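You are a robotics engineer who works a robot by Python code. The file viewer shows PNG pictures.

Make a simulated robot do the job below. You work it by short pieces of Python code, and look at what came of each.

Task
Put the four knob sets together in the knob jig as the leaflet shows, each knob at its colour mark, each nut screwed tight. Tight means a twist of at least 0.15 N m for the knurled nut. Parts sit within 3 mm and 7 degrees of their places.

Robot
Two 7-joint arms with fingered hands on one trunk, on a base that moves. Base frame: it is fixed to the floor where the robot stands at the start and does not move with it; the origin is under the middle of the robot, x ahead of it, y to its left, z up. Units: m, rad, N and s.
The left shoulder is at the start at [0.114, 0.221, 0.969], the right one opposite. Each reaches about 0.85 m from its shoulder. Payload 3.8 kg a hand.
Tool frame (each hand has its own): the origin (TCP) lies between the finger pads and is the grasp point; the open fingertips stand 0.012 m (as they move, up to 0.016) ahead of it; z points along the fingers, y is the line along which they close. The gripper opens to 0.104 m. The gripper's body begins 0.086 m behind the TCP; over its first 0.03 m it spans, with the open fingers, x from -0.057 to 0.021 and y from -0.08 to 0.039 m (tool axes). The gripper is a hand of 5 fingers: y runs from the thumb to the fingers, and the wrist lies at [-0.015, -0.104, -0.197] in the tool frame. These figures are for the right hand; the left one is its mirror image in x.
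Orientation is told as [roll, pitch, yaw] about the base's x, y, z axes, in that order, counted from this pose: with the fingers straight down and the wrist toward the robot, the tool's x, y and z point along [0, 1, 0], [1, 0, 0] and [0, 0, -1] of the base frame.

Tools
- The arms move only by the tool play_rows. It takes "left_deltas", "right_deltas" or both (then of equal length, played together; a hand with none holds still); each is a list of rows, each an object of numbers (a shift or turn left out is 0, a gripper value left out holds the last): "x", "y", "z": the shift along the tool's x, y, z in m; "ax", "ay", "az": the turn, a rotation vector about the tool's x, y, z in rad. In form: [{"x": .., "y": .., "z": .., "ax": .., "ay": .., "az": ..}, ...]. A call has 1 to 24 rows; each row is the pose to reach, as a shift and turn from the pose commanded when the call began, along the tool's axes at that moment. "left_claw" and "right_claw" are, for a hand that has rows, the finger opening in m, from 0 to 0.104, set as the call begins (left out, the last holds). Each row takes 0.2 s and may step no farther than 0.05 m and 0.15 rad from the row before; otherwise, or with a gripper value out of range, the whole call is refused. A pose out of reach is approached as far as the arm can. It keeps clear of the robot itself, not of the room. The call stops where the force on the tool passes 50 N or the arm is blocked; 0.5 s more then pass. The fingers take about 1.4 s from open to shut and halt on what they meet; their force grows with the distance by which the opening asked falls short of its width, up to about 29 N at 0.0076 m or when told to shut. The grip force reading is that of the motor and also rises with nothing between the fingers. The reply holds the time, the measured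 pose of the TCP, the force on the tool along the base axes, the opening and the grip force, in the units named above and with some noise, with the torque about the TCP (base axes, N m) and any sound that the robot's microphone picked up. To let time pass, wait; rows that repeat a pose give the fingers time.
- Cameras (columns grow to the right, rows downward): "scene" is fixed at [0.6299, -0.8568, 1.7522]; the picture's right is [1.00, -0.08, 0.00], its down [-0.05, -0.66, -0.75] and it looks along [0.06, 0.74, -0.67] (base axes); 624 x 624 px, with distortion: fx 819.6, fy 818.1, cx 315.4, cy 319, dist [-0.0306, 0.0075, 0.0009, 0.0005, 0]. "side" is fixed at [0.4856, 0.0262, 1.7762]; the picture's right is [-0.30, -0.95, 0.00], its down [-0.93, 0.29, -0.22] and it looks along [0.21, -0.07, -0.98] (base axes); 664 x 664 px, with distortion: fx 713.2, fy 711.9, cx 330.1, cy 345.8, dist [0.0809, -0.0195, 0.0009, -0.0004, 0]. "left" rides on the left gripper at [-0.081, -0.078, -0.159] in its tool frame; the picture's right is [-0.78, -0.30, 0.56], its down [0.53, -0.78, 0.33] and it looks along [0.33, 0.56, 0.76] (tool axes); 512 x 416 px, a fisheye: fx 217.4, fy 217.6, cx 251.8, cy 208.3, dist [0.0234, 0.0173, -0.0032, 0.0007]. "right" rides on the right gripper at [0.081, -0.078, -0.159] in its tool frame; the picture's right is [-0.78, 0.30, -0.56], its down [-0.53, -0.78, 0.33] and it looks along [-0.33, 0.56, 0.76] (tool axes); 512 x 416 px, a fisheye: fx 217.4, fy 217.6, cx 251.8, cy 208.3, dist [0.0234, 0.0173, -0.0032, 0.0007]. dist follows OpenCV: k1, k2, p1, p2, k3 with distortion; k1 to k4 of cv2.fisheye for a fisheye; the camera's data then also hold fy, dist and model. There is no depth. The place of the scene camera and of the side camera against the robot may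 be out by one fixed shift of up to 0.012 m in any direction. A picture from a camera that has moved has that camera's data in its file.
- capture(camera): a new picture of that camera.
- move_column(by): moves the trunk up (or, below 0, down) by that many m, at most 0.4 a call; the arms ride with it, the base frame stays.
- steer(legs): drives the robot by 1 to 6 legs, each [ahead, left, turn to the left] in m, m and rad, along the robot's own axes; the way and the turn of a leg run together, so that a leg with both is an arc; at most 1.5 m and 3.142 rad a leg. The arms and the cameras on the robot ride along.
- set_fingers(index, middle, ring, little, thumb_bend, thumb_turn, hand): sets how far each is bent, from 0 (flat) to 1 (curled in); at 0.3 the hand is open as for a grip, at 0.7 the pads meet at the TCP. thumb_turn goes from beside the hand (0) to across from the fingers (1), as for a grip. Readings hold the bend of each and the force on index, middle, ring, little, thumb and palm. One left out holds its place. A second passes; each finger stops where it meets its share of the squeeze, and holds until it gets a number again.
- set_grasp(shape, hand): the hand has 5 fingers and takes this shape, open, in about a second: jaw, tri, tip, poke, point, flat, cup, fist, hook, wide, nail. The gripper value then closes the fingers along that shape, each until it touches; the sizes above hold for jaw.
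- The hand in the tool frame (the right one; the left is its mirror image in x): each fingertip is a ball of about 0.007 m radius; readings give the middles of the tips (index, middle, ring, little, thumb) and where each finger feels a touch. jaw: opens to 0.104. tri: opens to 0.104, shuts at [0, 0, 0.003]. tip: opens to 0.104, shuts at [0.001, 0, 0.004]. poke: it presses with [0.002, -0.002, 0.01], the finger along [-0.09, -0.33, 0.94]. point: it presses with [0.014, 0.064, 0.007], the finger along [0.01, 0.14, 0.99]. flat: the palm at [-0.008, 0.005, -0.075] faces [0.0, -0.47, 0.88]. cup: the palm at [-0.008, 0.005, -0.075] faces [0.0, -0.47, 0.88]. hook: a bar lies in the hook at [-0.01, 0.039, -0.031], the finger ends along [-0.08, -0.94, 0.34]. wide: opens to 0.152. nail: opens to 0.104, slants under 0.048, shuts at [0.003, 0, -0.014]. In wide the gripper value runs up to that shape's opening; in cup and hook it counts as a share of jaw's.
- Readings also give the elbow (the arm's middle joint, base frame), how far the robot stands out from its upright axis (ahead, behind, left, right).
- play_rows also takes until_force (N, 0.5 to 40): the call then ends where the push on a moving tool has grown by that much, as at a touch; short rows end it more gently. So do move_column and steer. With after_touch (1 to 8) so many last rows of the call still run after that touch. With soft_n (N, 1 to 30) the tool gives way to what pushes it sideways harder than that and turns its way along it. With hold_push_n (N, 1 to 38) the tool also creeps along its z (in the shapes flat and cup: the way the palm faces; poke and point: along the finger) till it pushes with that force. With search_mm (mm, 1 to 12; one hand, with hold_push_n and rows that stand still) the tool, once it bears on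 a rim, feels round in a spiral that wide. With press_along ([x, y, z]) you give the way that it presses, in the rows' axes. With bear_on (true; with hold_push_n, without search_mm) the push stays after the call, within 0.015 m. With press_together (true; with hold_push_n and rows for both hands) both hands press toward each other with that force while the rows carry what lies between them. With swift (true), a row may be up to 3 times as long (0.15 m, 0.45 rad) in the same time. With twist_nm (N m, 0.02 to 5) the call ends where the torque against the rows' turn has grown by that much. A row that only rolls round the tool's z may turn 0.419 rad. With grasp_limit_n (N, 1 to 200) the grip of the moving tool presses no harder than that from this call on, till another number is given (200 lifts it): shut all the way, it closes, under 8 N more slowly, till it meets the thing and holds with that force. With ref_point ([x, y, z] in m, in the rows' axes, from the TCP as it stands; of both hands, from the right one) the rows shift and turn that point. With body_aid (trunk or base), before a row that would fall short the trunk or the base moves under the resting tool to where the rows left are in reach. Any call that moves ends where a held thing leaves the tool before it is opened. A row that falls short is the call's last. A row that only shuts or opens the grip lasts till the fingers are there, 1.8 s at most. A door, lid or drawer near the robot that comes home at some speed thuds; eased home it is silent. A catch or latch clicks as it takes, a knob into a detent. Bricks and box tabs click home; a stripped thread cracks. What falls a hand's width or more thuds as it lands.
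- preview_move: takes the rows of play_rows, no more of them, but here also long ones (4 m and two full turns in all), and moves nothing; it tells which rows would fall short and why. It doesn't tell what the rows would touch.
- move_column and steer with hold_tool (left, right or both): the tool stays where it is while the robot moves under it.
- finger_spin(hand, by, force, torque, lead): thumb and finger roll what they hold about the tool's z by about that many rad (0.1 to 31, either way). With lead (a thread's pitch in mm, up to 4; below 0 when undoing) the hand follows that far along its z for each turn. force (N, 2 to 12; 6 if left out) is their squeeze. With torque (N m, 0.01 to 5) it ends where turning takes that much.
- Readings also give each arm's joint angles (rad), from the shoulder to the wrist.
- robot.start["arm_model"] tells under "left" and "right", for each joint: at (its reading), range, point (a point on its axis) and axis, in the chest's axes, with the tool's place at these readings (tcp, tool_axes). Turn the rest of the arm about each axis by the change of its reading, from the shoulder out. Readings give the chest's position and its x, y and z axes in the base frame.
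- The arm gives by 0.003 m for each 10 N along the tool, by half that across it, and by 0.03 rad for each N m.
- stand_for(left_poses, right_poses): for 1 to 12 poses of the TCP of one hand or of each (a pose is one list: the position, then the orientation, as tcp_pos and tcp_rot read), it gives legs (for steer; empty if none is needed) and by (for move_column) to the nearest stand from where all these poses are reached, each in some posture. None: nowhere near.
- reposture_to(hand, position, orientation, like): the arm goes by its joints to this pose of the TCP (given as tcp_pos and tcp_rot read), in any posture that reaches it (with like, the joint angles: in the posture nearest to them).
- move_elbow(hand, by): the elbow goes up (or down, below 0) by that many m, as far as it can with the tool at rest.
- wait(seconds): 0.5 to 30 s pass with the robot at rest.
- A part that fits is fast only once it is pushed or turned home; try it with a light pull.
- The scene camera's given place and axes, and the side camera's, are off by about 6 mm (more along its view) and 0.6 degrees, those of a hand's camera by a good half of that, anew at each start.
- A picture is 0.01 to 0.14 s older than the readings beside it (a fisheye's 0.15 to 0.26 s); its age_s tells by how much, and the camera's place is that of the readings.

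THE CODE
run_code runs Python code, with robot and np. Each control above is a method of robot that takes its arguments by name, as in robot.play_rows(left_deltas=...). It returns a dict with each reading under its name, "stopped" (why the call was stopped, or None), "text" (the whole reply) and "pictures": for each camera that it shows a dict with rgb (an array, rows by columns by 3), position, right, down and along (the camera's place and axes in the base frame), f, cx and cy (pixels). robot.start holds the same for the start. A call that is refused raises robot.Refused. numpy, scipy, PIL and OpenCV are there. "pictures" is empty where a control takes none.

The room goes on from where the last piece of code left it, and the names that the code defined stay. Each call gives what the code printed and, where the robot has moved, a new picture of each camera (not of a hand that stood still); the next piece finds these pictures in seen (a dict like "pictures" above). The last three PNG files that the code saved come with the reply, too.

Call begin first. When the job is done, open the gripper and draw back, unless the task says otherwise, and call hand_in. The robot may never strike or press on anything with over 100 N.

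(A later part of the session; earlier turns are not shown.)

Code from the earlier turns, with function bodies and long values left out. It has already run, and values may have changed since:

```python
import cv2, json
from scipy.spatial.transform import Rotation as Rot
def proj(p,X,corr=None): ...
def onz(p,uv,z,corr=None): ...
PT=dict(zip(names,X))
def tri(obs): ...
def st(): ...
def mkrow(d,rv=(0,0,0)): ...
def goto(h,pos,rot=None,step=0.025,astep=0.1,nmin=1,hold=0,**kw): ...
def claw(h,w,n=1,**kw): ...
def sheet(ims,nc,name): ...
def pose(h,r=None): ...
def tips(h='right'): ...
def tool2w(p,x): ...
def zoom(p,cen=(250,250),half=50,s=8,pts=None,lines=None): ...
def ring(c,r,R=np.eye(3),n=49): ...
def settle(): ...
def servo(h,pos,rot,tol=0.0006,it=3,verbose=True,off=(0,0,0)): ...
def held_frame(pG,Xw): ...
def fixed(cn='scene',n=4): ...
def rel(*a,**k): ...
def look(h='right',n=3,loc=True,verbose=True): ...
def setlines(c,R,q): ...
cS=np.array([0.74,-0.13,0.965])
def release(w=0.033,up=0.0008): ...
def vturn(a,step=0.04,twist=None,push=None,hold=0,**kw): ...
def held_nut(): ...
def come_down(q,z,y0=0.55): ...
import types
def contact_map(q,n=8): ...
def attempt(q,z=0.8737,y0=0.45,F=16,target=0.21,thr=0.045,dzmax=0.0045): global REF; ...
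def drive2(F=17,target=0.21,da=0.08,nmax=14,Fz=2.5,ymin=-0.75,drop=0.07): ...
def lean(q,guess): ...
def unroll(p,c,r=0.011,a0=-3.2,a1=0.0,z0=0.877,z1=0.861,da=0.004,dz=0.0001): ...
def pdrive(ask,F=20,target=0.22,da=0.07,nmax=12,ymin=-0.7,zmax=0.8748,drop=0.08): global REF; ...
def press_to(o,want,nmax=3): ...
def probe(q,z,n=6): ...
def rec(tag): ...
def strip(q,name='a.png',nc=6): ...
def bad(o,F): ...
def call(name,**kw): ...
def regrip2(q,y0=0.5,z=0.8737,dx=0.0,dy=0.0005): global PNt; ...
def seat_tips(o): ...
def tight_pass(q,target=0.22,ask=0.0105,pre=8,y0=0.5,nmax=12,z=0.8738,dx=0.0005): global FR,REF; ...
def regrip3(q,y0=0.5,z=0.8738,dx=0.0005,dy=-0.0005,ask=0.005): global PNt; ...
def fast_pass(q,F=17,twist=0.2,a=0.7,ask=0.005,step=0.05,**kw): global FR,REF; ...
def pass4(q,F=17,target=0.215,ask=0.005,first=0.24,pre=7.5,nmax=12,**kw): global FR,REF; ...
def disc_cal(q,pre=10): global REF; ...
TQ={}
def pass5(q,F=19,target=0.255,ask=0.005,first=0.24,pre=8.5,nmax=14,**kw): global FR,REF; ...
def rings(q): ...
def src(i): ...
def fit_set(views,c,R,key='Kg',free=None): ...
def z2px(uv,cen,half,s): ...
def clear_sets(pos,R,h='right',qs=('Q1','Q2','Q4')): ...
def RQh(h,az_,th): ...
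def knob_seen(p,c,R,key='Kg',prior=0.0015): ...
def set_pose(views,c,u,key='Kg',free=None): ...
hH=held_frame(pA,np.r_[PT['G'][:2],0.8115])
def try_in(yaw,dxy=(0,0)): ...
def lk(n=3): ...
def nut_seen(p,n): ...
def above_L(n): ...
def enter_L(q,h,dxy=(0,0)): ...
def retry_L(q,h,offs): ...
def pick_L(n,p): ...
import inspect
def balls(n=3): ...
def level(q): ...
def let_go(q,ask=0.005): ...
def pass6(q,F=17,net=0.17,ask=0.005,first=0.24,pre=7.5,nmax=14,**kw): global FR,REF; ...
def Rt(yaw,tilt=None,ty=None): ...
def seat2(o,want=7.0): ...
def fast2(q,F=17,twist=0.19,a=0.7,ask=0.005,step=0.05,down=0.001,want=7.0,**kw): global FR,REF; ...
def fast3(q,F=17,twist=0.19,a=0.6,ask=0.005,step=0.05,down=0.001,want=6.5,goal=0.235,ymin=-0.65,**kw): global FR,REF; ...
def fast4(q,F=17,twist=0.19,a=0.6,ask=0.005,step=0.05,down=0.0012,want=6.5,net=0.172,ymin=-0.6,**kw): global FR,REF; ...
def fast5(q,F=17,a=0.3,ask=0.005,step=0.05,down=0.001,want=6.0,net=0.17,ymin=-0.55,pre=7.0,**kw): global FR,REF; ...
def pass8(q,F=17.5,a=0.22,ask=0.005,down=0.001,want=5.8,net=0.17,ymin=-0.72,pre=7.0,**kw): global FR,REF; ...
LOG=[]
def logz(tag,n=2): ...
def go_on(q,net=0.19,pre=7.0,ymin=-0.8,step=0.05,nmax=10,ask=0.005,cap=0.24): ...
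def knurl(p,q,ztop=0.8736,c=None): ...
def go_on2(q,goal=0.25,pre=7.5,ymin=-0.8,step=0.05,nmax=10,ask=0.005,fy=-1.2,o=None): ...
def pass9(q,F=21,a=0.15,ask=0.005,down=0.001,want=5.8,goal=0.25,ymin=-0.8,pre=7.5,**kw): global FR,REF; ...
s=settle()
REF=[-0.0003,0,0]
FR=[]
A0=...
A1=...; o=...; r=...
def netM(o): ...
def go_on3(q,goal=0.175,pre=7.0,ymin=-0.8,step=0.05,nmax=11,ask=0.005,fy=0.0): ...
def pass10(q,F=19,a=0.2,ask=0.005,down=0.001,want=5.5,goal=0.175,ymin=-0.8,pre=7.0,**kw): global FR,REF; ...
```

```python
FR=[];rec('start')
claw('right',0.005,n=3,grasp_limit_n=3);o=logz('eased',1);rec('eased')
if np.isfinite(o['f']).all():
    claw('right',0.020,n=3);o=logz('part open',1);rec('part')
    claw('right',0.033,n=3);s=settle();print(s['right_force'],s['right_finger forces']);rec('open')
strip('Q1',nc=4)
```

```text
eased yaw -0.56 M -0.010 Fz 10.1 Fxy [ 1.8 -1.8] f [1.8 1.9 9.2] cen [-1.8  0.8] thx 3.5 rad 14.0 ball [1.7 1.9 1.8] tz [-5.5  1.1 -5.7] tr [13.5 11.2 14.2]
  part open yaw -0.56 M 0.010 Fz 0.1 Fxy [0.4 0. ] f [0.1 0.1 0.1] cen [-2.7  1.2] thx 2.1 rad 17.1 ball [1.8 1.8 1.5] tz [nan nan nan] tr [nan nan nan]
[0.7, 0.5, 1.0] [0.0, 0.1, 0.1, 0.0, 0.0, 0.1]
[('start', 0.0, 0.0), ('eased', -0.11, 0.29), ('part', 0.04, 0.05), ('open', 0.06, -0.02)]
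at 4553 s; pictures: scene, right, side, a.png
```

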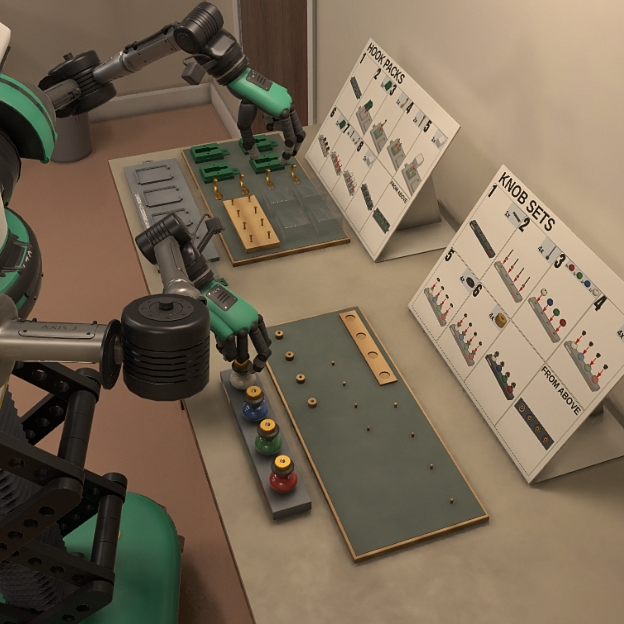

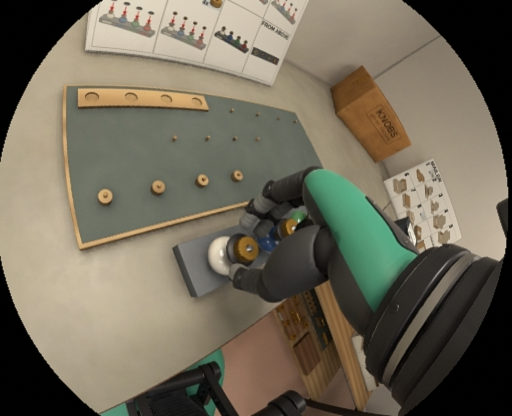

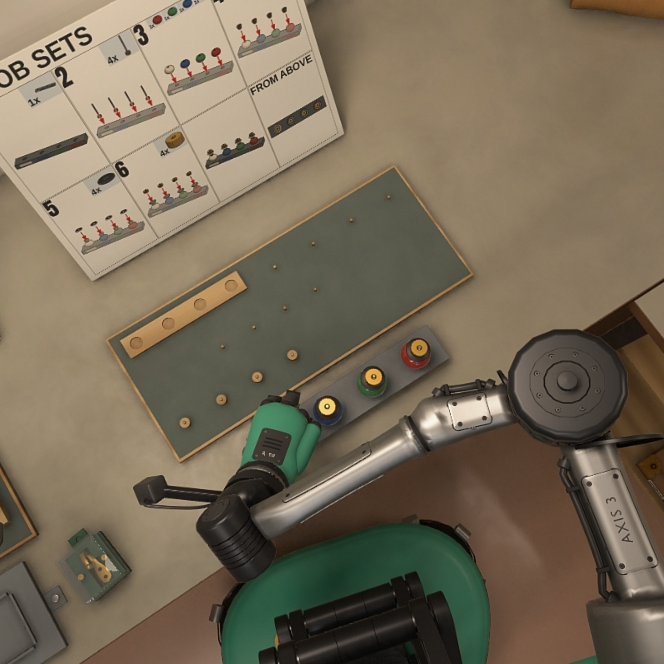

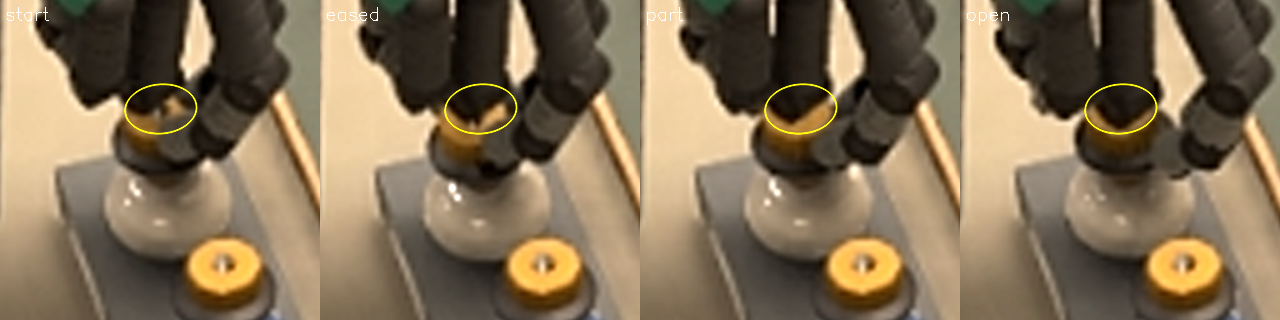

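```python
rel('right',[0,0,0.012],n=4,until_force=3);rel('right',[0,0,0.04],n=3)
goto('right',np.r_[PT['Q4'][:2]+[0.01,0],0.94],Rt(0.45),step=0.025);settle()
PT['Q4']=np.array([0.6363,-0.1404,0.822])
print(pass10('Q4',F=18,y0=0.45,dx=0.0005,dy=-0.0002,goal=0.166,ymin=-0.72))
```

```text
err [-0.   0.3  0.3] k 3 nut [-1.1  0.2] s 3.2
  light yaw 0.45 M 0.000 Fz 1.4 Fxy [-0.2  0.1] f [1.8 4.  4.6] cen [1.4 0.2] thx 0.7 rad 16.2 ball [1.6 1.2 0.5] tz [ 1.1 -1.7  0.6] tr [10.7 12.6 10.1]
  seat yaw 0.45 M 0.010 Fz 3.5 Fxy [-0.2 -0.1] f [2.3 4.4 4.8] cen [1.  0.3] thx 1.1 rad 15.9 ball [0.2 1.2 1.6] tz [ 0.  -2.1  0.6] tr [11.  12.5 10.2]
  seat yaw 0.45 M 0.010 Fz 4.4 Fxy [-0.6 -0.3] f [2.2 5.6 5.2] cen [0.7 0.1] thx 0.0 rad 16.2 ball [1.5 3.3 2.1] tz [ 1.9 -1.   1.4] tr [11.  12.1 10.6]
  seat yaw 0.45 M -0.010 Fz 6.3 Fxy [-1.3  0.6] f [2.1 7.2 5.6] cen [0.7 0.1] thx 0.0 rad 16.2 ball [1.3 3.2 1.8] tz [ 2.4 -2.2  0.1] tr [10.3 12.4 10.1]
  squeeze yaw 0.45 M 0.000 Fz 6.6 Fxy [-0.3  1.2] f [ 9.3 10.  18.6] cen [0.4 1.2] thx 0.0 rad 15.3 ball [0.5 1.8 0.7] tz [-2.8  0.2 -0.6] tr [11.7 10.3 10.5]
  now yaw 0.25 M 0.050 Fz 11.4 Fxy [-3.5 -0.8] f [10.1 15.2 22.5] cen [-6.5 18.4] thx -0.5 rad 18.7 ball [1.3 7.5 8.9] tz [1.9 2.4 1.6] tr [17.2 16.4 19.1]
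  stop rode up
[('light', 0.0, 0.0), ('end', 2.21, -1.71)]
  FINGERS STILL SHUT
[]
at 4578 s; pictures: scene, right, side, a.png
```

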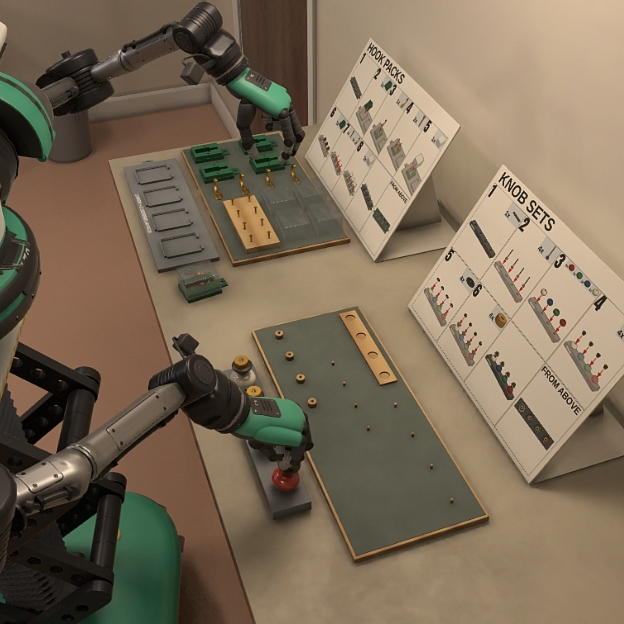

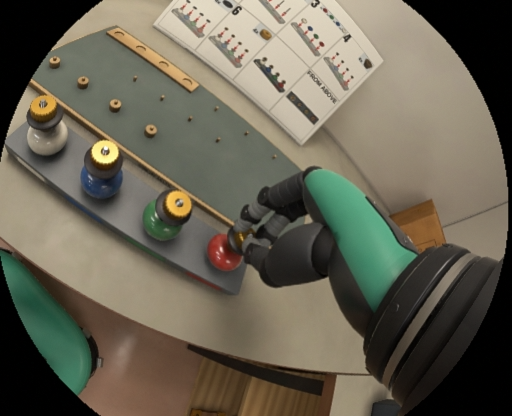

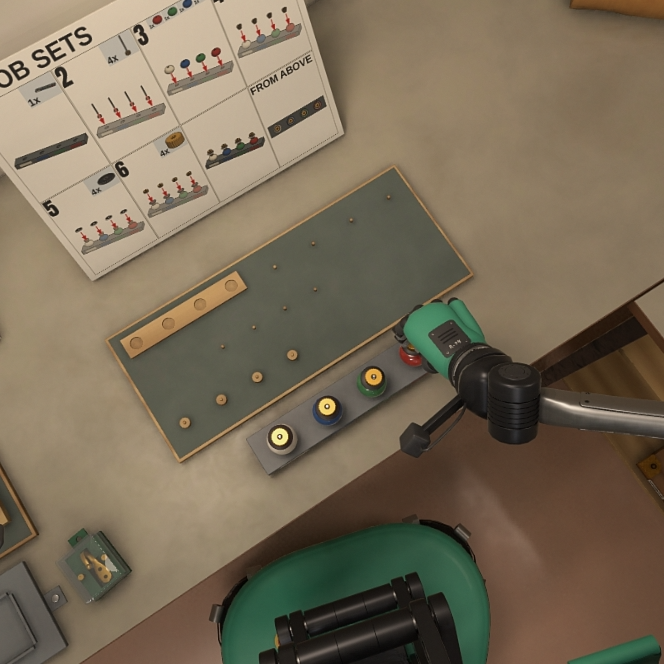

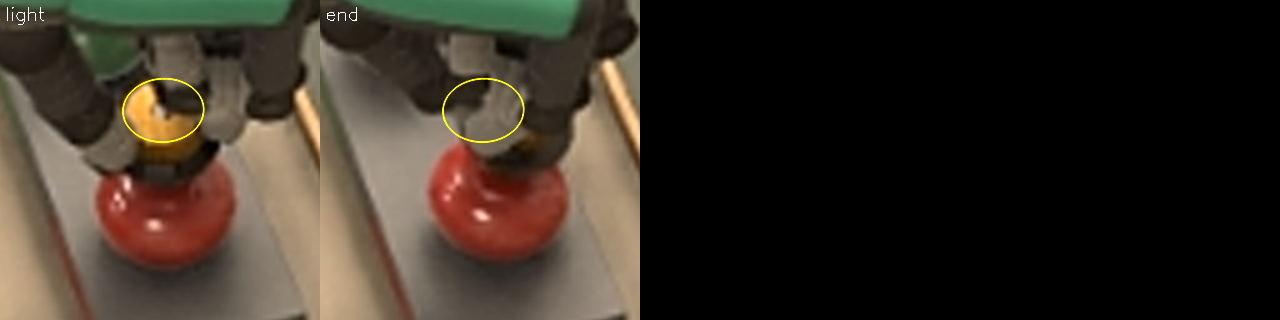

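```python
FR=[];rec('start')
r=rel('right',[0,0,0.009],n=6,right_claw=0.005,grasp_limit_n=3);print(r['right_force'],r['right_finger forces']);rec('up')
r=rel('right',[0,0,0.012],n=3);print(r['right_force'],r['right_finger forces']);rec('up2')
r=rel('right',[0,0,0.02],n=3);s=settle();print(s['right_force'],s['right_finger forces'],s['right_tcp_pos']);rec('clear')
strip('Q4',nc=4)
```

```text
STOPPED stopped in row 6 (right hand): the held thing left the tool; the commanded pose is now the measured one
[-0.4, -1.1, 0.6] [11.3, 13.2, 0.0, 0.1, 0.0, 0.1]
[-0.5, -0.4, -1.7] [27.5, 27.5, 0.1, 0.1, 0.0, 0.0]
[0.5, 0.1, -1.0] [32.7, 33.2, 0.0, 0.0, 0.1, 0.1] [0.6337, -0.1401, 0.9094]
[('start', 0.0, 0.0), ('up', 0.15, -0.69), ('up2', 1.52, -5.71), ('clear', 0.19, 3.79)]
at 4583 s; pictures: scene, right, side, a.png
```

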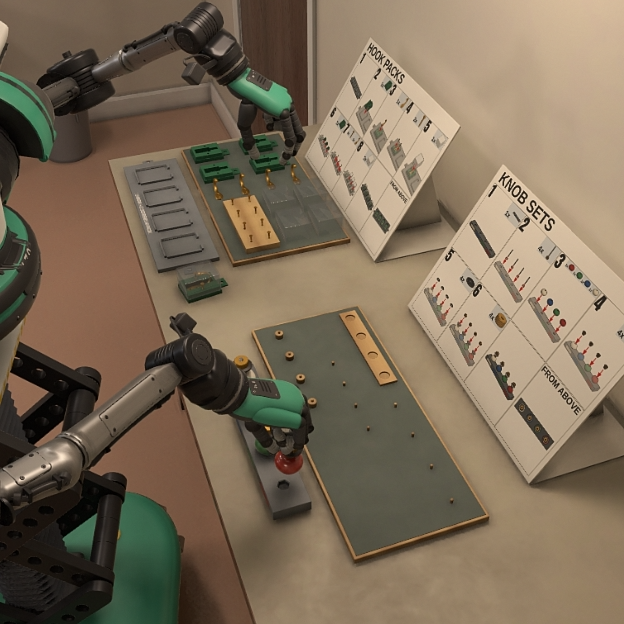

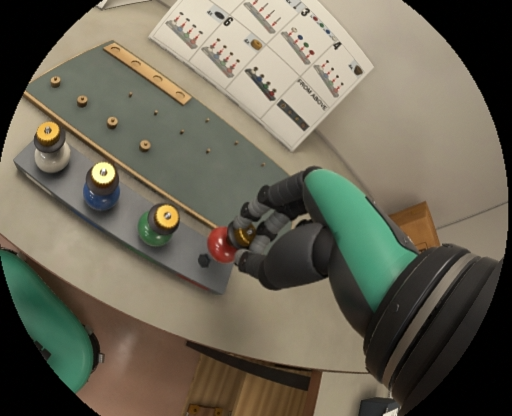

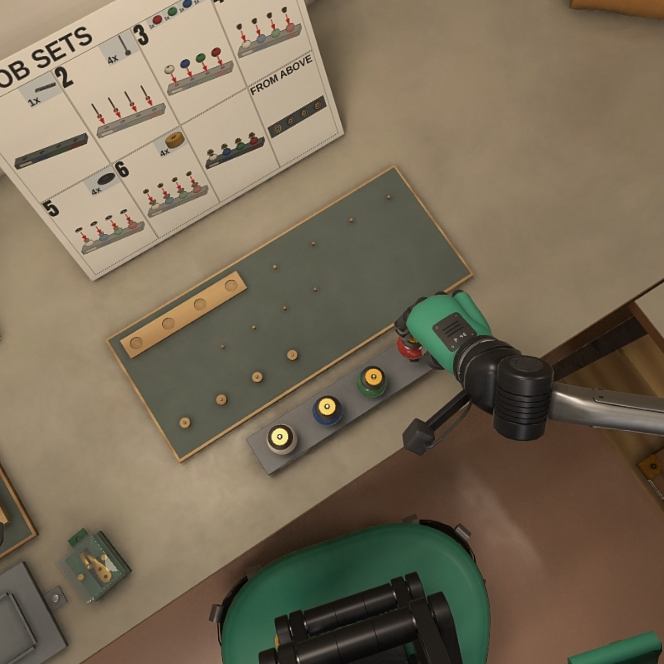

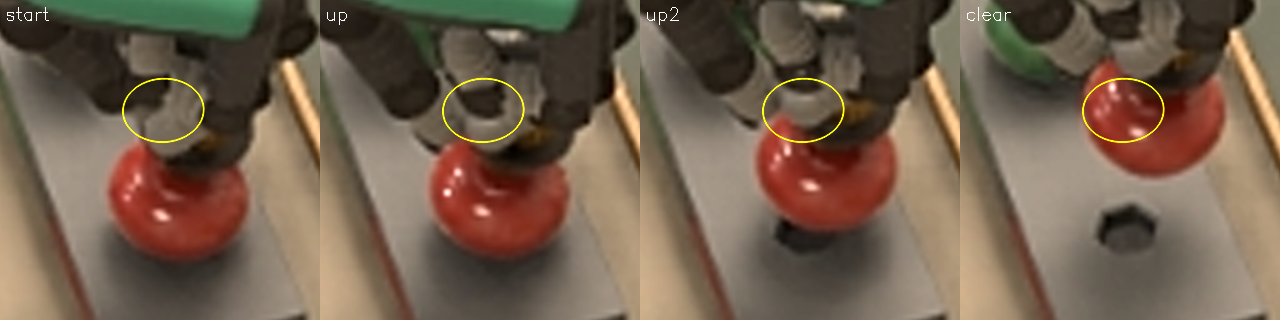

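```python
s=settle();print(s['right_finger forces'],s['right_bend'],s['right_width'],s['right_tcp_rot']);o=logz('held',3);print('P',np.round(o['P']*1e3,1).tolist(),'T',np.round(o['T']*1e3,1).tolist())
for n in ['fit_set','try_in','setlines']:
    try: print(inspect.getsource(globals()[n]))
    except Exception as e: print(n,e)
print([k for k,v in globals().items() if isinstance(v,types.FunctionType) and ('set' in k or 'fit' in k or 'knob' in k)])
p=look(n=4,verbose=False);ps=fixed('scene',6);pS=fixed('side',6);c=np.array([0.645,-0.142,0.875])
sheet([zoom(p,proj(p,c,p['corr']),40,8),zoom(ps,proj(ps,c,ps['corr']),32,10),zoom(pS,proj(pS,c,pS['corr']),32,10)],3,'a.png')
```

```text
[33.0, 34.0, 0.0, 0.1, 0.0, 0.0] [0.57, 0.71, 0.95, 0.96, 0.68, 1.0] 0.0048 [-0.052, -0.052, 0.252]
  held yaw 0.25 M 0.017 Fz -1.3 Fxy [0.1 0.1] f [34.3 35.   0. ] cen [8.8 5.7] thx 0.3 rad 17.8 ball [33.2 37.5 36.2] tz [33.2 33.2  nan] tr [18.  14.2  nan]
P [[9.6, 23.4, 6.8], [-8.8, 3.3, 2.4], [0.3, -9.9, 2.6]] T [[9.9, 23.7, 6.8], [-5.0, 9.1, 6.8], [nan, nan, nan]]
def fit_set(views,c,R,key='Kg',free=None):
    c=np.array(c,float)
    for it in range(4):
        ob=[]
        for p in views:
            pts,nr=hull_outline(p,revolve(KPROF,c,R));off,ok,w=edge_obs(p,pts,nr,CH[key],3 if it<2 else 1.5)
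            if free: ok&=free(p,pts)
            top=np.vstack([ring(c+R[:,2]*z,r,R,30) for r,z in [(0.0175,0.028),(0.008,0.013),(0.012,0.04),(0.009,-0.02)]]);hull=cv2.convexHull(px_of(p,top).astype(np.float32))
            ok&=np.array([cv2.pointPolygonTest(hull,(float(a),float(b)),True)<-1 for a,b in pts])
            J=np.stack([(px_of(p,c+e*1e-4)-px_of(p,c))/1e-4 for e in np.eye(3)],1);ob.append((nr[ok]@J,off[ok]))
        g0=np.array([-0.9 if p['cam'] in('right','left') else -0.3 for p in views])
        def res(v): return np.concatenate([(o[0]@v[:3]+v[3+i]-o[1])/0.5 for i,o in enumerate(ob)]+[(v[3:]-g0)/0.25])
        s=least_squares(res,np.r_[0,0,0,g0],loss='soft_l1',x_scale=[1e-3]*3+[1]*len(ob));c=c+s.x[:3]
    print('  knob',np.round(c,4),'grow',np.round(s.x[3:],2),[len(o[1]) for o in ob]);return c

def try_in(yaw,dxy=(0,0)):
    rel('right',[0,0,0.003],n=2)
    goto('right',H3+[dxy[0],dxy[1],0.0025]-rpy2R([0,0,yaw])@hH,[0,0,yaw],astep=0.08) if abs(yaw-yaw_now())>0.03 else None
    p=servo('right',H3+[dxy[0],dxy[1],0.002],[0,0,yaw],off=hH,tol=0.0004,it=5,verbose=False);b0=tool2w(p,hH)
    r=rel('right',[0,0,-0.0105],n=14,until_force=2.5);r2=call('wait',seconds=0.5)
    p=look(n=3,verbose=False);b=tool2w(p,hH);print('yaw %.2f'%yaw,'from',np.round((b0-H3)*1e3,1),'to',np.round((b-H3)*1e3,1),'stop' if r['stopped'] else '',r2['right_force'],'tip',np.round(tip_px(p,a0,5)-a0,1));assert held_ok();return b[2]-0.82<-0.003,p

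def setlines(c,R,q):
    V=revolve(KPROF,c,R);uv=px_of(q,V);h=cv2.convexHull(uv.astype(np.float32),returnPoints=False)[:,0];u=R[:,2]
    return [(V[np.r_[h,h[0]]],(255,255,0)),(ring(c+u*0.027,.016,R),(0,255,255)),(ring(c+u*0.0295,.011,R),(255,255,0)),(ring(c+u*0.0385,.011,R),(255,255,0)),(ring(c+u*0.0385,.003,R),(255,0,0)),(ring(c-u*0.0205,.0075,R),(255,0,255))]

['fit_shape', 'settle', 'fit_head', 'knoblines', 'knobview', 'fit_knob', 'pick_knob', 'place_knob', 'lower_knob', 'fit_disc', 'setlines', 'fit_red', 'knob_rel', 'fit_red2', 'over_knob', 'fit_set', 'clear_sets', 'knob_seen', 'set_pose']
at 4585 s; pictures: scene, side, a.png
```

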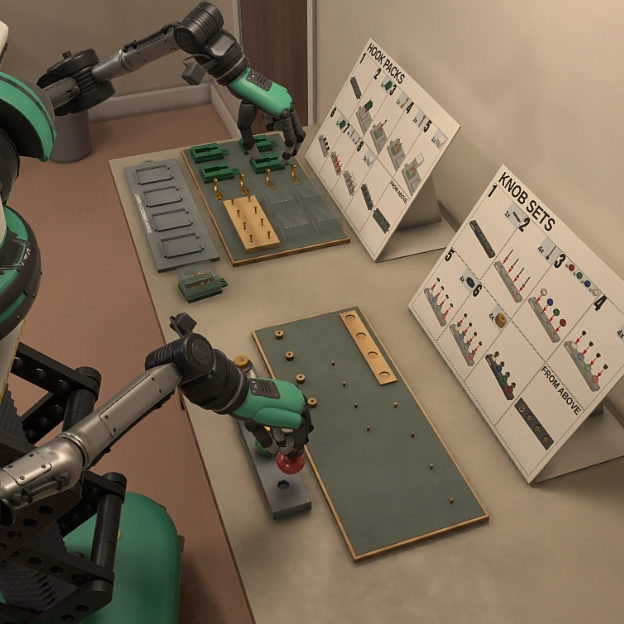

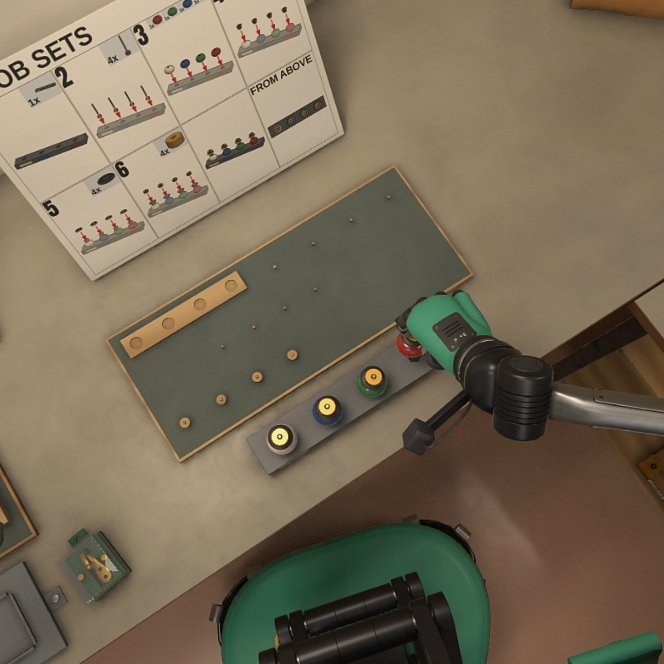

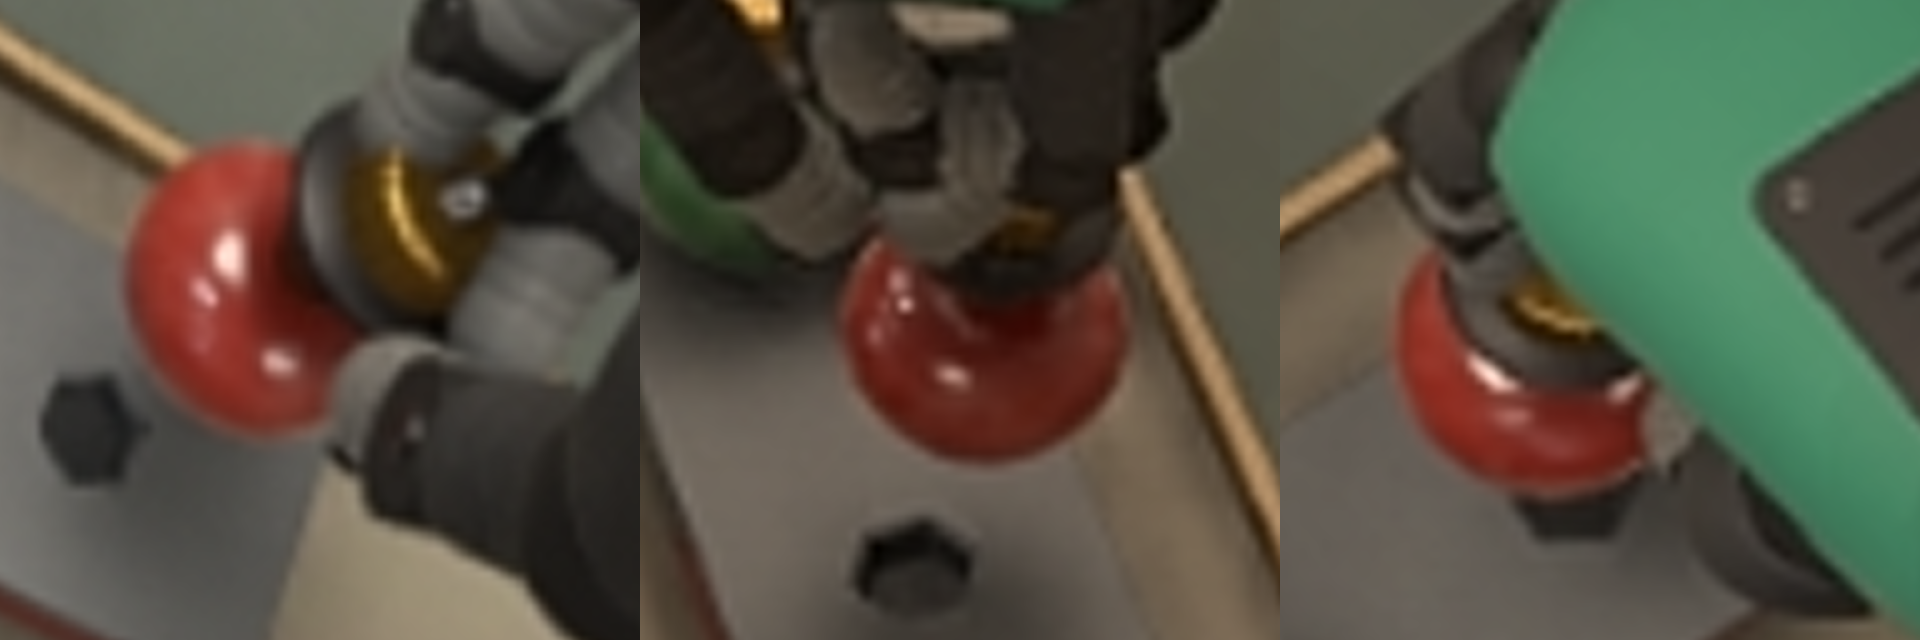

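```python
uv0=np.array(proj(p,c,p['corr']));us=np.array(proj(ps,c,ps['corr']))
kR=np.floor(uv0)+(np.array([262,288])-320)/8;kS=np.floor(us)+(np.array([985-640,335])-320)/10
c0=tri([(p,kR,p['corr']),(ps,kS,ps['corr'])]);print(c0)
def axis_from(p,c,tipuv,L=0.0413):
    zs=np.linspace(c[2]+0.030,c[2]+L,240);X=np.array([onz(p,tipuv,z,p['corr']) for z in zs]);e=np.linalg.norm(X-c,axis=1)-L;i=np.argmin(abs(e));return (X[i]-c)/np.linalg.norm(X[i]-c),e[i]
def Rof(u): return Rot.from_rotvec(np.cross([0,0,1],u)/max(np.linalg.norm(u[:2]),1e-9)*np.arccos(np.clip(u[2],-1,1))).as_matrix()
tipuv=np.floor(uv0)+(np.array([465,199])-320)/8
u,e=axis_from(p,c0,tipuv);print(u,e)
for k in range(2):
    c0=fit_set([p,ps,pS],c0,Rof(u),key='Kr');u,e=axis_from(p,c0,tipuv);print(np.round(u,3),e,np.degrees(np.arccos(u[2])))
print('nut mid by touches',np.round(tool2w(p,(o['T'][0]+o['T'][1])/2),4),'by fit',np.round(c0+u*0.034,4),'head',np.round(c0-u*0.0205,4),PT['H4'])
sheet([zoom(q,proj(q,c,q['corr']),*hh,lines=setlines(c0,Rof(u),q)) for q,hh in ((p,(40,8)),(ps,(32,10)),(pS,(32,10)))],3,'a.png')
```

```text
[ 0.648  -0.1358  0.8655]
[ 0.0676 -0.0167  0.9976] 5.595662237782573e-06
  knob [ 0.6476 -0.1346  0.8668] grow [-0.86 -0.51 -0.71] [34, 36, 34]
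[ 0.052 -0.033  0.998] -1.6361349302711214e-05 3.5271076265803507
  knob [ 0.6476 -0.1345  0.8667] grow [-0.9  -0.53 -0.73] [36, 36, 35]
[ 0.053 -0.035  0.998] -1.1500451745978524e-05 3.634899814880907
nut mid by touches [ 0.6484 -0.1333  0.9015] by fit [ 0.6494 -0.1357  0.9006] head [ 0.6465 -0.1338  0.8462] [ 0.6365 -0.1397  0.8204]
at 4585 s; pictures: a.png
```

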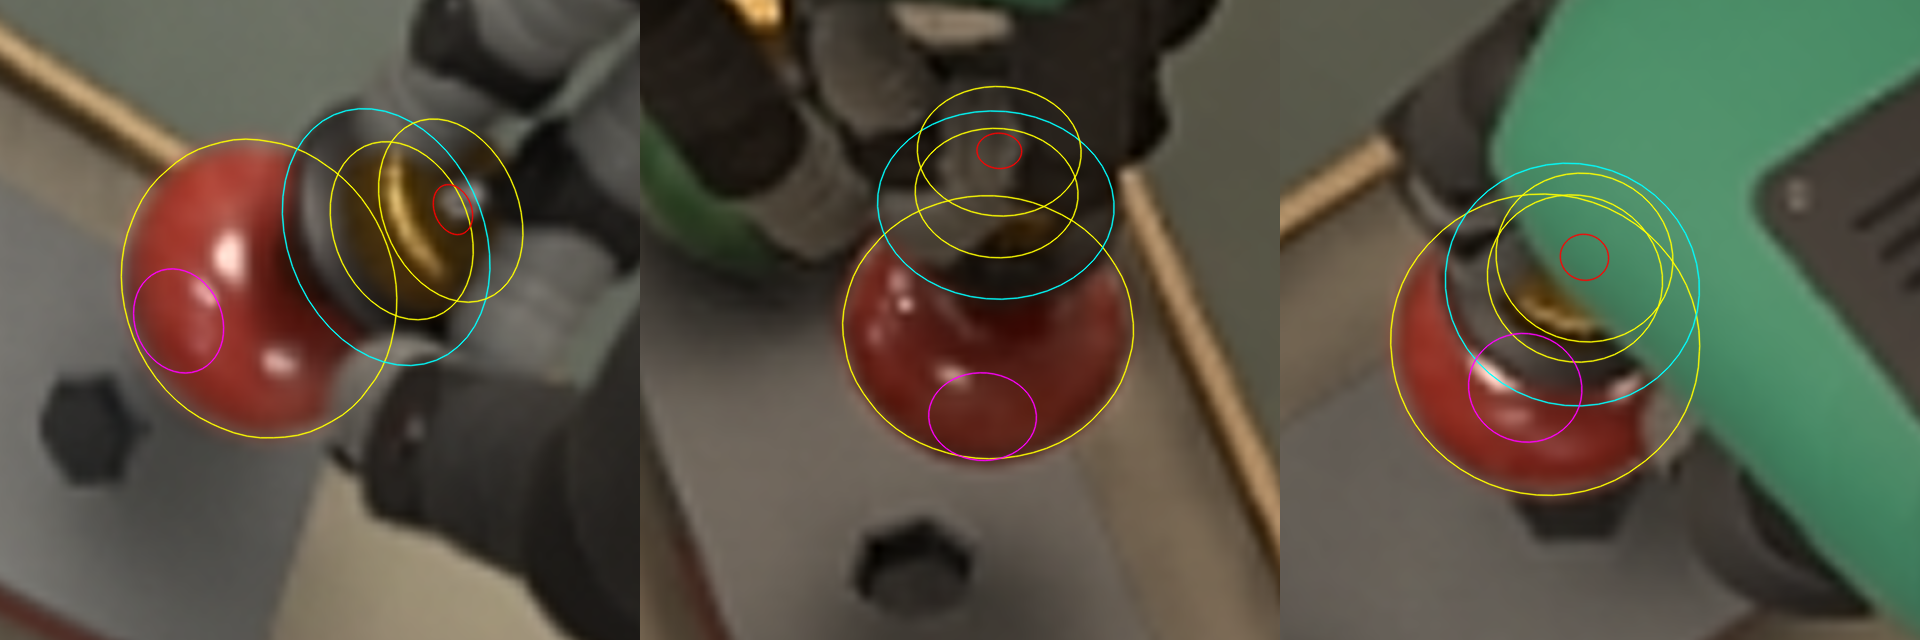

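```python
def z2p(pic,cen,half,s_,xy): return np.array([int(cen[0]-half),int(cen[1]-half)])+(np.array(xy)+.5)/s_-.5
Hh=onz(p,z2p(p,uv0,40,8,(90,430)),0.8204,p['corr']);Hs=onz(ps,z2p(ps,us,32,10,(913-640,567)),0.8204,ps['corr']);print('pocket',np.round(Hh,4),np.round(Hs,4))
H4=np.array([0.6364,-0.1401,0.8204])
tipuv=z2p(p,uv0,40,8,(465,199));TIP0=tipuv.copy()
def tipfind(pic,guess,w=4):
    g=pic['f32'][...,2].astype(np.float32);x,y=np.round(guess).astype(int);W=cv2.GaussianBlur(g,(0,0),0.8)[y-w:y+w+1,x-w:x+w+1];W=np.clip(W-(W.max()*0.6+W.min()*0.4),0,None);Y,X=np.mgrid[y-w:y+w+1,x-w:x+w+1];return np.array([(W*X).sum(),(W*Y).sum()])/W.sum()
t00=tipfind(p,TIP0,3);print('tip',TIP0,t00)
hC=held_frame(p,c0)
def refit(show_=True):
    global hC,hH,uS,cS
    settle();p=look(n=3,verbose=False);ps=fixed('scene',4);pS=fixed('side',4);cS=tool2w(p,hC);tv=TIP0+tipfind(p,t00,3)-t00
    uS,e=axis_from(p,cS,tv)
    for k in range(2): cS=fit_set([p,ps,pS],cS,Rof(uS),key='Kr');uS,e=axis_from(p,cS,tv)
    hC=held_frame(p,cS);hH=held_frame(p,cS-uS*0.0205);print('  axis',np.round(uS,3),'head',np.round((cS-uS*0.0205-H4)*1e3,1),'tip shift',np.round(tv-TIP0,1),st()['right_finger forces'],st()['right_force'])
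    if show_: sheet([zoom(q,proj(q,cS+[0,0,0.008],q['corr']),*hh,lines=setlines(cS,Rof(uS),q)+[(ring(H4,.0075,np.eye(3)),(0,255,0))]) for q,hh in ((p,(40,8)),(ps,(32,10)),(pS,(32,10)))],3,'a.png')
    return p
u,e=axis_from(p,c0,tipuv);hH=held_frame(p,c0-u*0.0205);RS=Rof(u).T@p['vt'][1]
p=servo('right',H4+[0,0,0.012],RS,off=hH,tol=0.001,it=1); p=refit()
```

```text
pocket [ 0.6364 -0.1402  0.8204] [ 0.6361 -0.1394  0.8204]
tip [250.6875 231.4375] [250.7566 231.2287]
 servo err [-10.14  -5.98 -13.88] [-20.1 -51.5  -0. ]
 servo err [-1.03 -0.43  0.55] [3.  1.1 0.2]
  knob [ 0.6398 -0.1379  0.851 ] grow [-0.78 -0.46 -0.66] [35, 35, 33]
  knob [ 0.6399 -0.1378  0.851 ] grow [-0.8  -0.5  -0.67] [35, 36, 35]
  axis [0.006 0.002 1.   ] head [ 3.3  2.2 10.1] tip shift [-0.9 -2.8] [36.0, 37.3, 0.1, 0.0, 0.1, 0.1] [-0.1, -1.0, -2.2]
at 4588 s; pictures: scene, right, side, a.png
```

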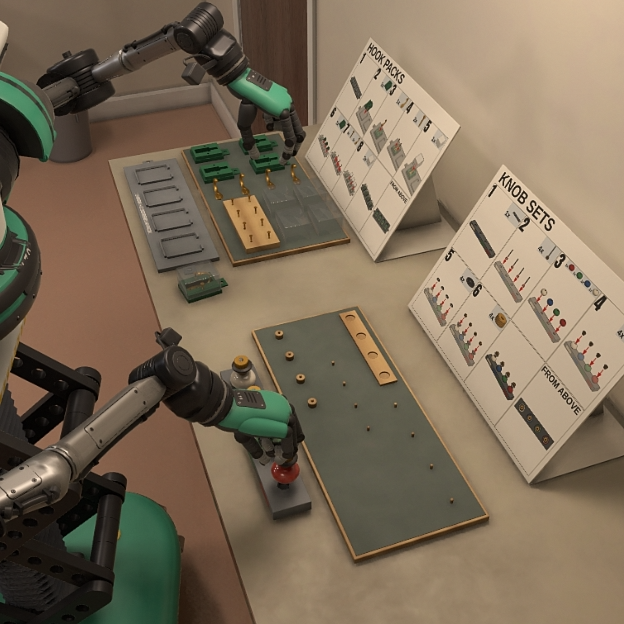

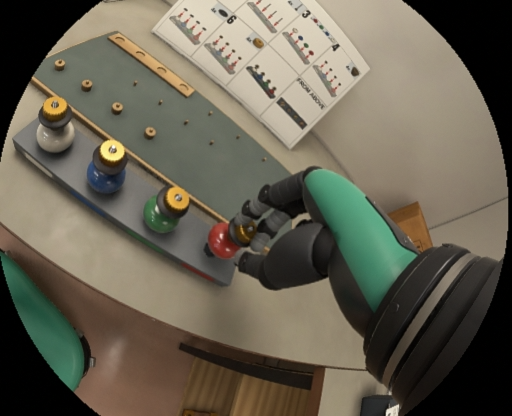

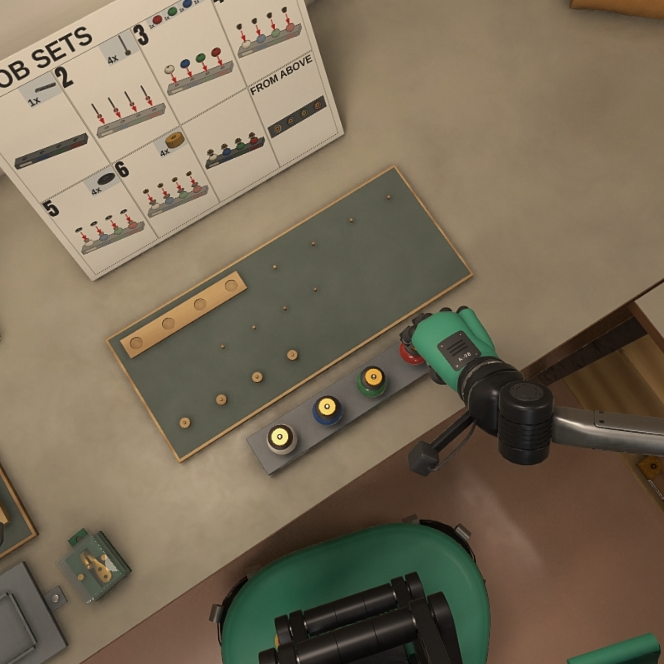

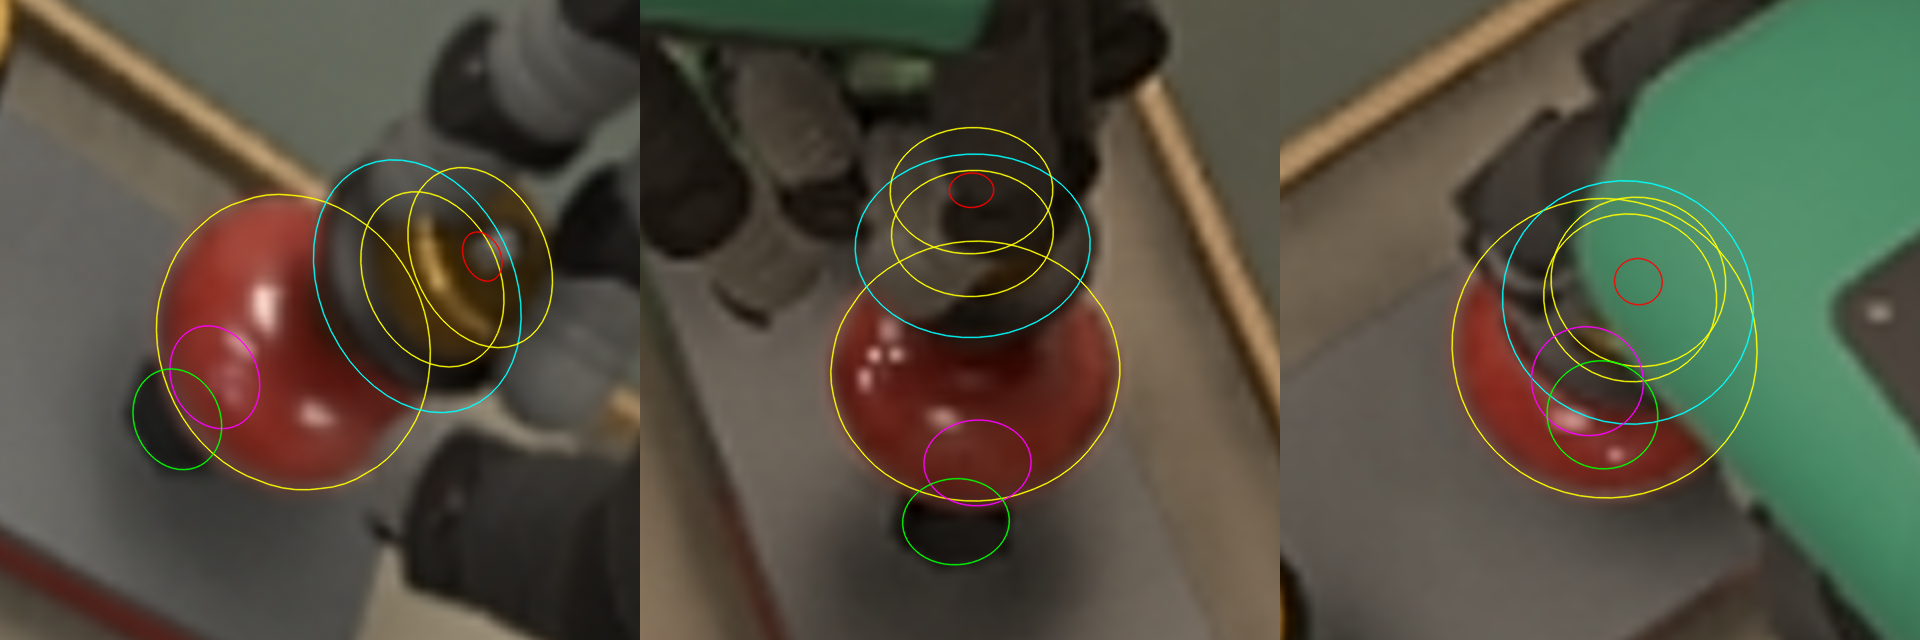

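```python
t00n=tipfind(p,t00,3);TIP0=TIP0+t00n-t00;t00=t00n
def refit(show_=True):
    global hC,hH,uS,cS,TIP0,t00
    p=look(n=2,verbose=False);ps=fixed('scene',3);pS=fixed('side',3);cS=tool2w(p,hC);tn=tipfind(p,t00,4);sh=tn-t00;TIP0=TIP0+sh;t00=tn
    uS,e=axis_from(p,cS,TIP0)
    for k in range(2): cS=fit_set([p,ps,pS],cS,Rof(uS),key='Kr');uS,e=axis_from(p,cS,TIP0)
    hC=held_frame(p,cS);hH=held_frame(p,cS-uS*0.0205);print('  axis',np.round(uS,3),'head',np.round((cS-uS*0.0205-H4)*1e3,1),'tip shift',np.round(sh,1),st()['right_finger forces'],st()['right_force'],np.round(tips()[[0,1]]*1e3,1).tolist(),'t',st()['time_s'])
    if show_: sheet([zoom(q,proj(q,cS+[0,0,0.008],q['corr']),*hh,lines=setlines(cS,Rof(uS),q)+[(ring(H4,.0075,np.eye(3)),(0,255,0))]) for q,hh in ((p,(40,8)),(ps,(32,10)),(pS,(32,10)))],3,'a.png')
    return p
r=rel('right',[-0.0037,-0.0025,-0.0078],n=2,hold=1); p=refit()
```

```text
knob [ 0.6288 -0.1421  0.8449] grow [-0.91 -0.44 -0.66] [35, 36, 35]
  knob [ 0.6287 -0.1422  0.8446] grow [-0.85 -0.44 -0.67] [33, 35, 31]
  axis [0.155 0.044 0.987] head [-10.9  -3.    3.9] tip shift [-0. -1.] [29.1, 29.8, 0.1, 0.0, 0.0, 0.0] [-0.1, 0.1, -0.9] [[8.0, 24.2, 6.6], [-8.0, 2.9, 0.5]] t 4589.3
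at 4589 s; pictures: scene, right, side, a.png
```

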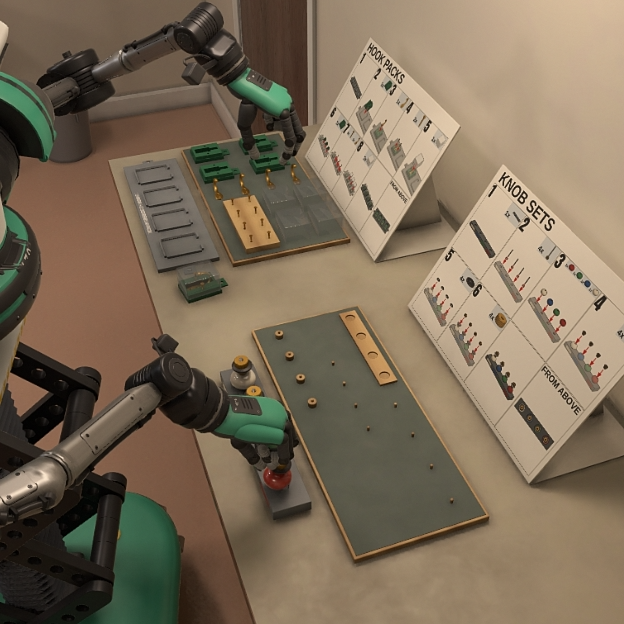

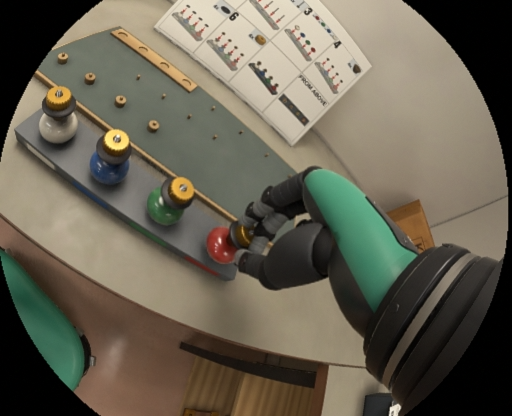

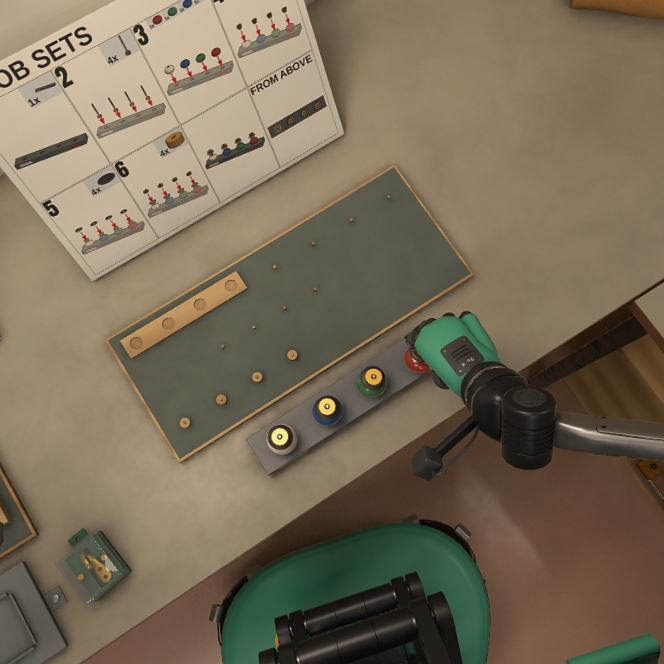

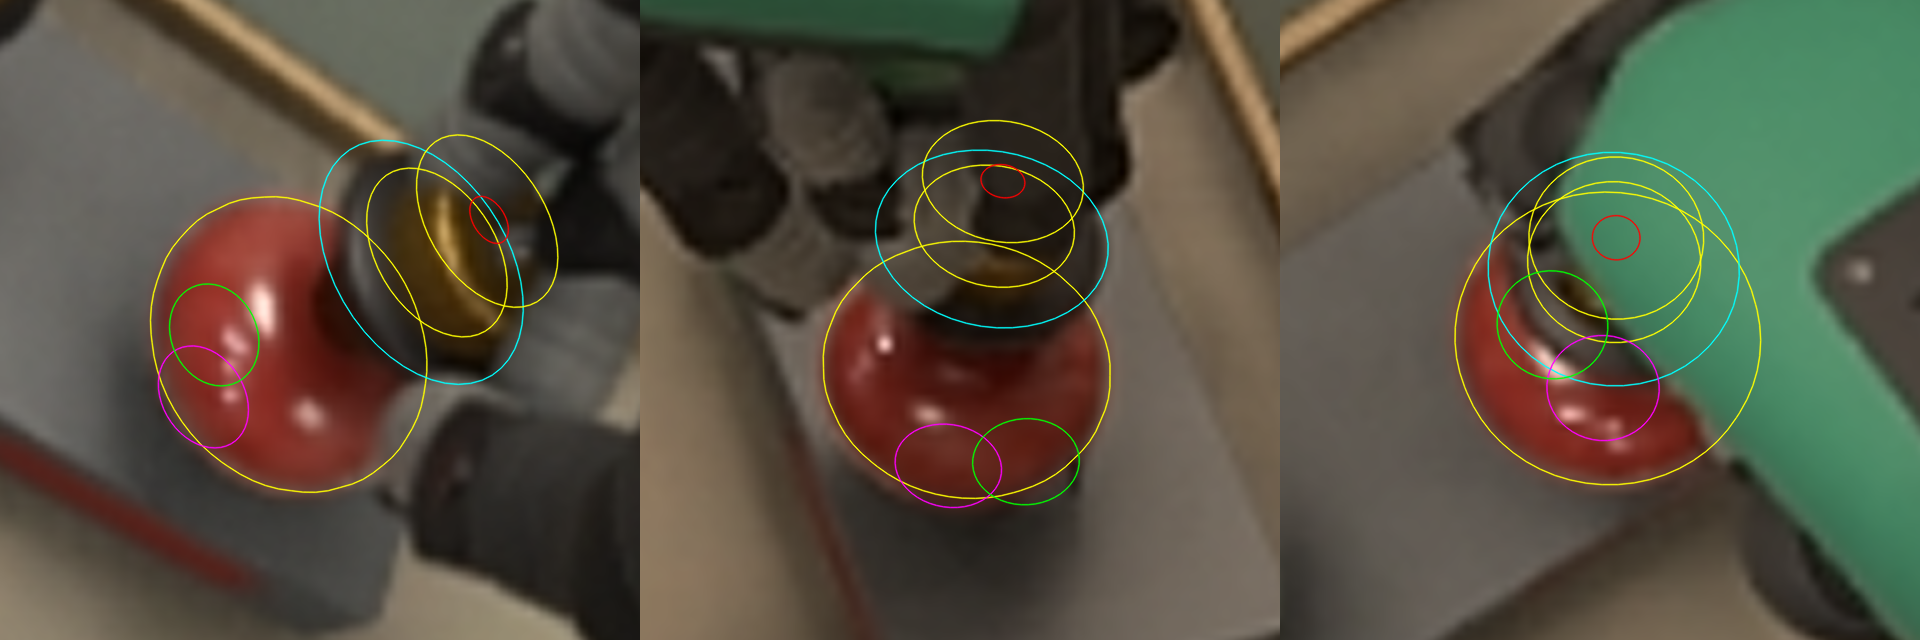

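```python
TIP0=z2p(p,proj(p,cS+[0,0,0.008],p['corr']),40,8,(518,245));uS,e=axis_from(p,cS,TIP0);print('before',np.round(uS,3),np.round((cS-uS*0.0205-H4)*1e3,1))
def refit(show_=True,tip=None):
    global hC,hH,uS,cS,TIP0,CEN,VV
    p=look(n=2,verbose=False);ps=fixed('scene',3);pS=fixed('side',3);cS=tool2w(p,hC);VV=[p,ps,pS]
    uS,e=axis_from(p,cS,TIP0)
    for k in range(3): cS=fit_set(VV,cS,Rof(uS),key='Kr');uS,e=axis_from(p,cS,TIP0)
    hC=held_frame(p,cS);hH=held_frame(p,cS-uS*0.0205);print('  axis',np.round(uS,3),'head',np.round((cS-uS*0.0205-H4)*1e3,1),st()['right_finger forces'],st()['right_force'],np.round(tips()[[0,1]]*1e3,1).tolist(),'t',st()['time_s'])
    CEN=proj(p,cS+[0,0,0.008],p['corr'])
    if show_: sheet([zoom(q,proj(q,cS+[0,0,0.008],q['corr']),*hh,lines=[l for i,l in enumerate(setlines(cS,Rof(uS),q)) if i in(0,1,5)]+[(ring(H4,.0075,np.eye(3)),(0,255,0)),(ring(cS+uS*0.0413,.0008,np.eye(3)),(255,0,0))]) for q,hh in ((p,(40,8)),(ps,(32,10)),(pS,(32,10)))],3,'a.png')
    return p
settle(); p=refit()
```

```text
before [ 0.094 -0.044  0.995] [-9.6 -1.2  3.8]
  knob [ 0.6293 -0.1425  0.8443] grow [-0.87 -0.52 -0.68] [34, 36, 36]
  knob [ 0.6293 -0.1425  0.8444] grow [-0.87 -0.52 -0.69] [35, 36, 36]
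  knob [ 0.6293 -0.1425  0.8444] grow [-0.88 -0.52 -0.69] [35, 37, 36]
  axis [ 0.085 -0.037  0.996] head [-8.9 -1.7  3.6] [29.2, 29.8, 0.0, 0.0, 0.0, 0.0] [-0.3, 0.7, -1.9] [[8.0, 24.2, 6.6], [-9.1, 3.0, 1.0]] t 4589.8
at 4590 s; pictures: scene, side, a.png
```

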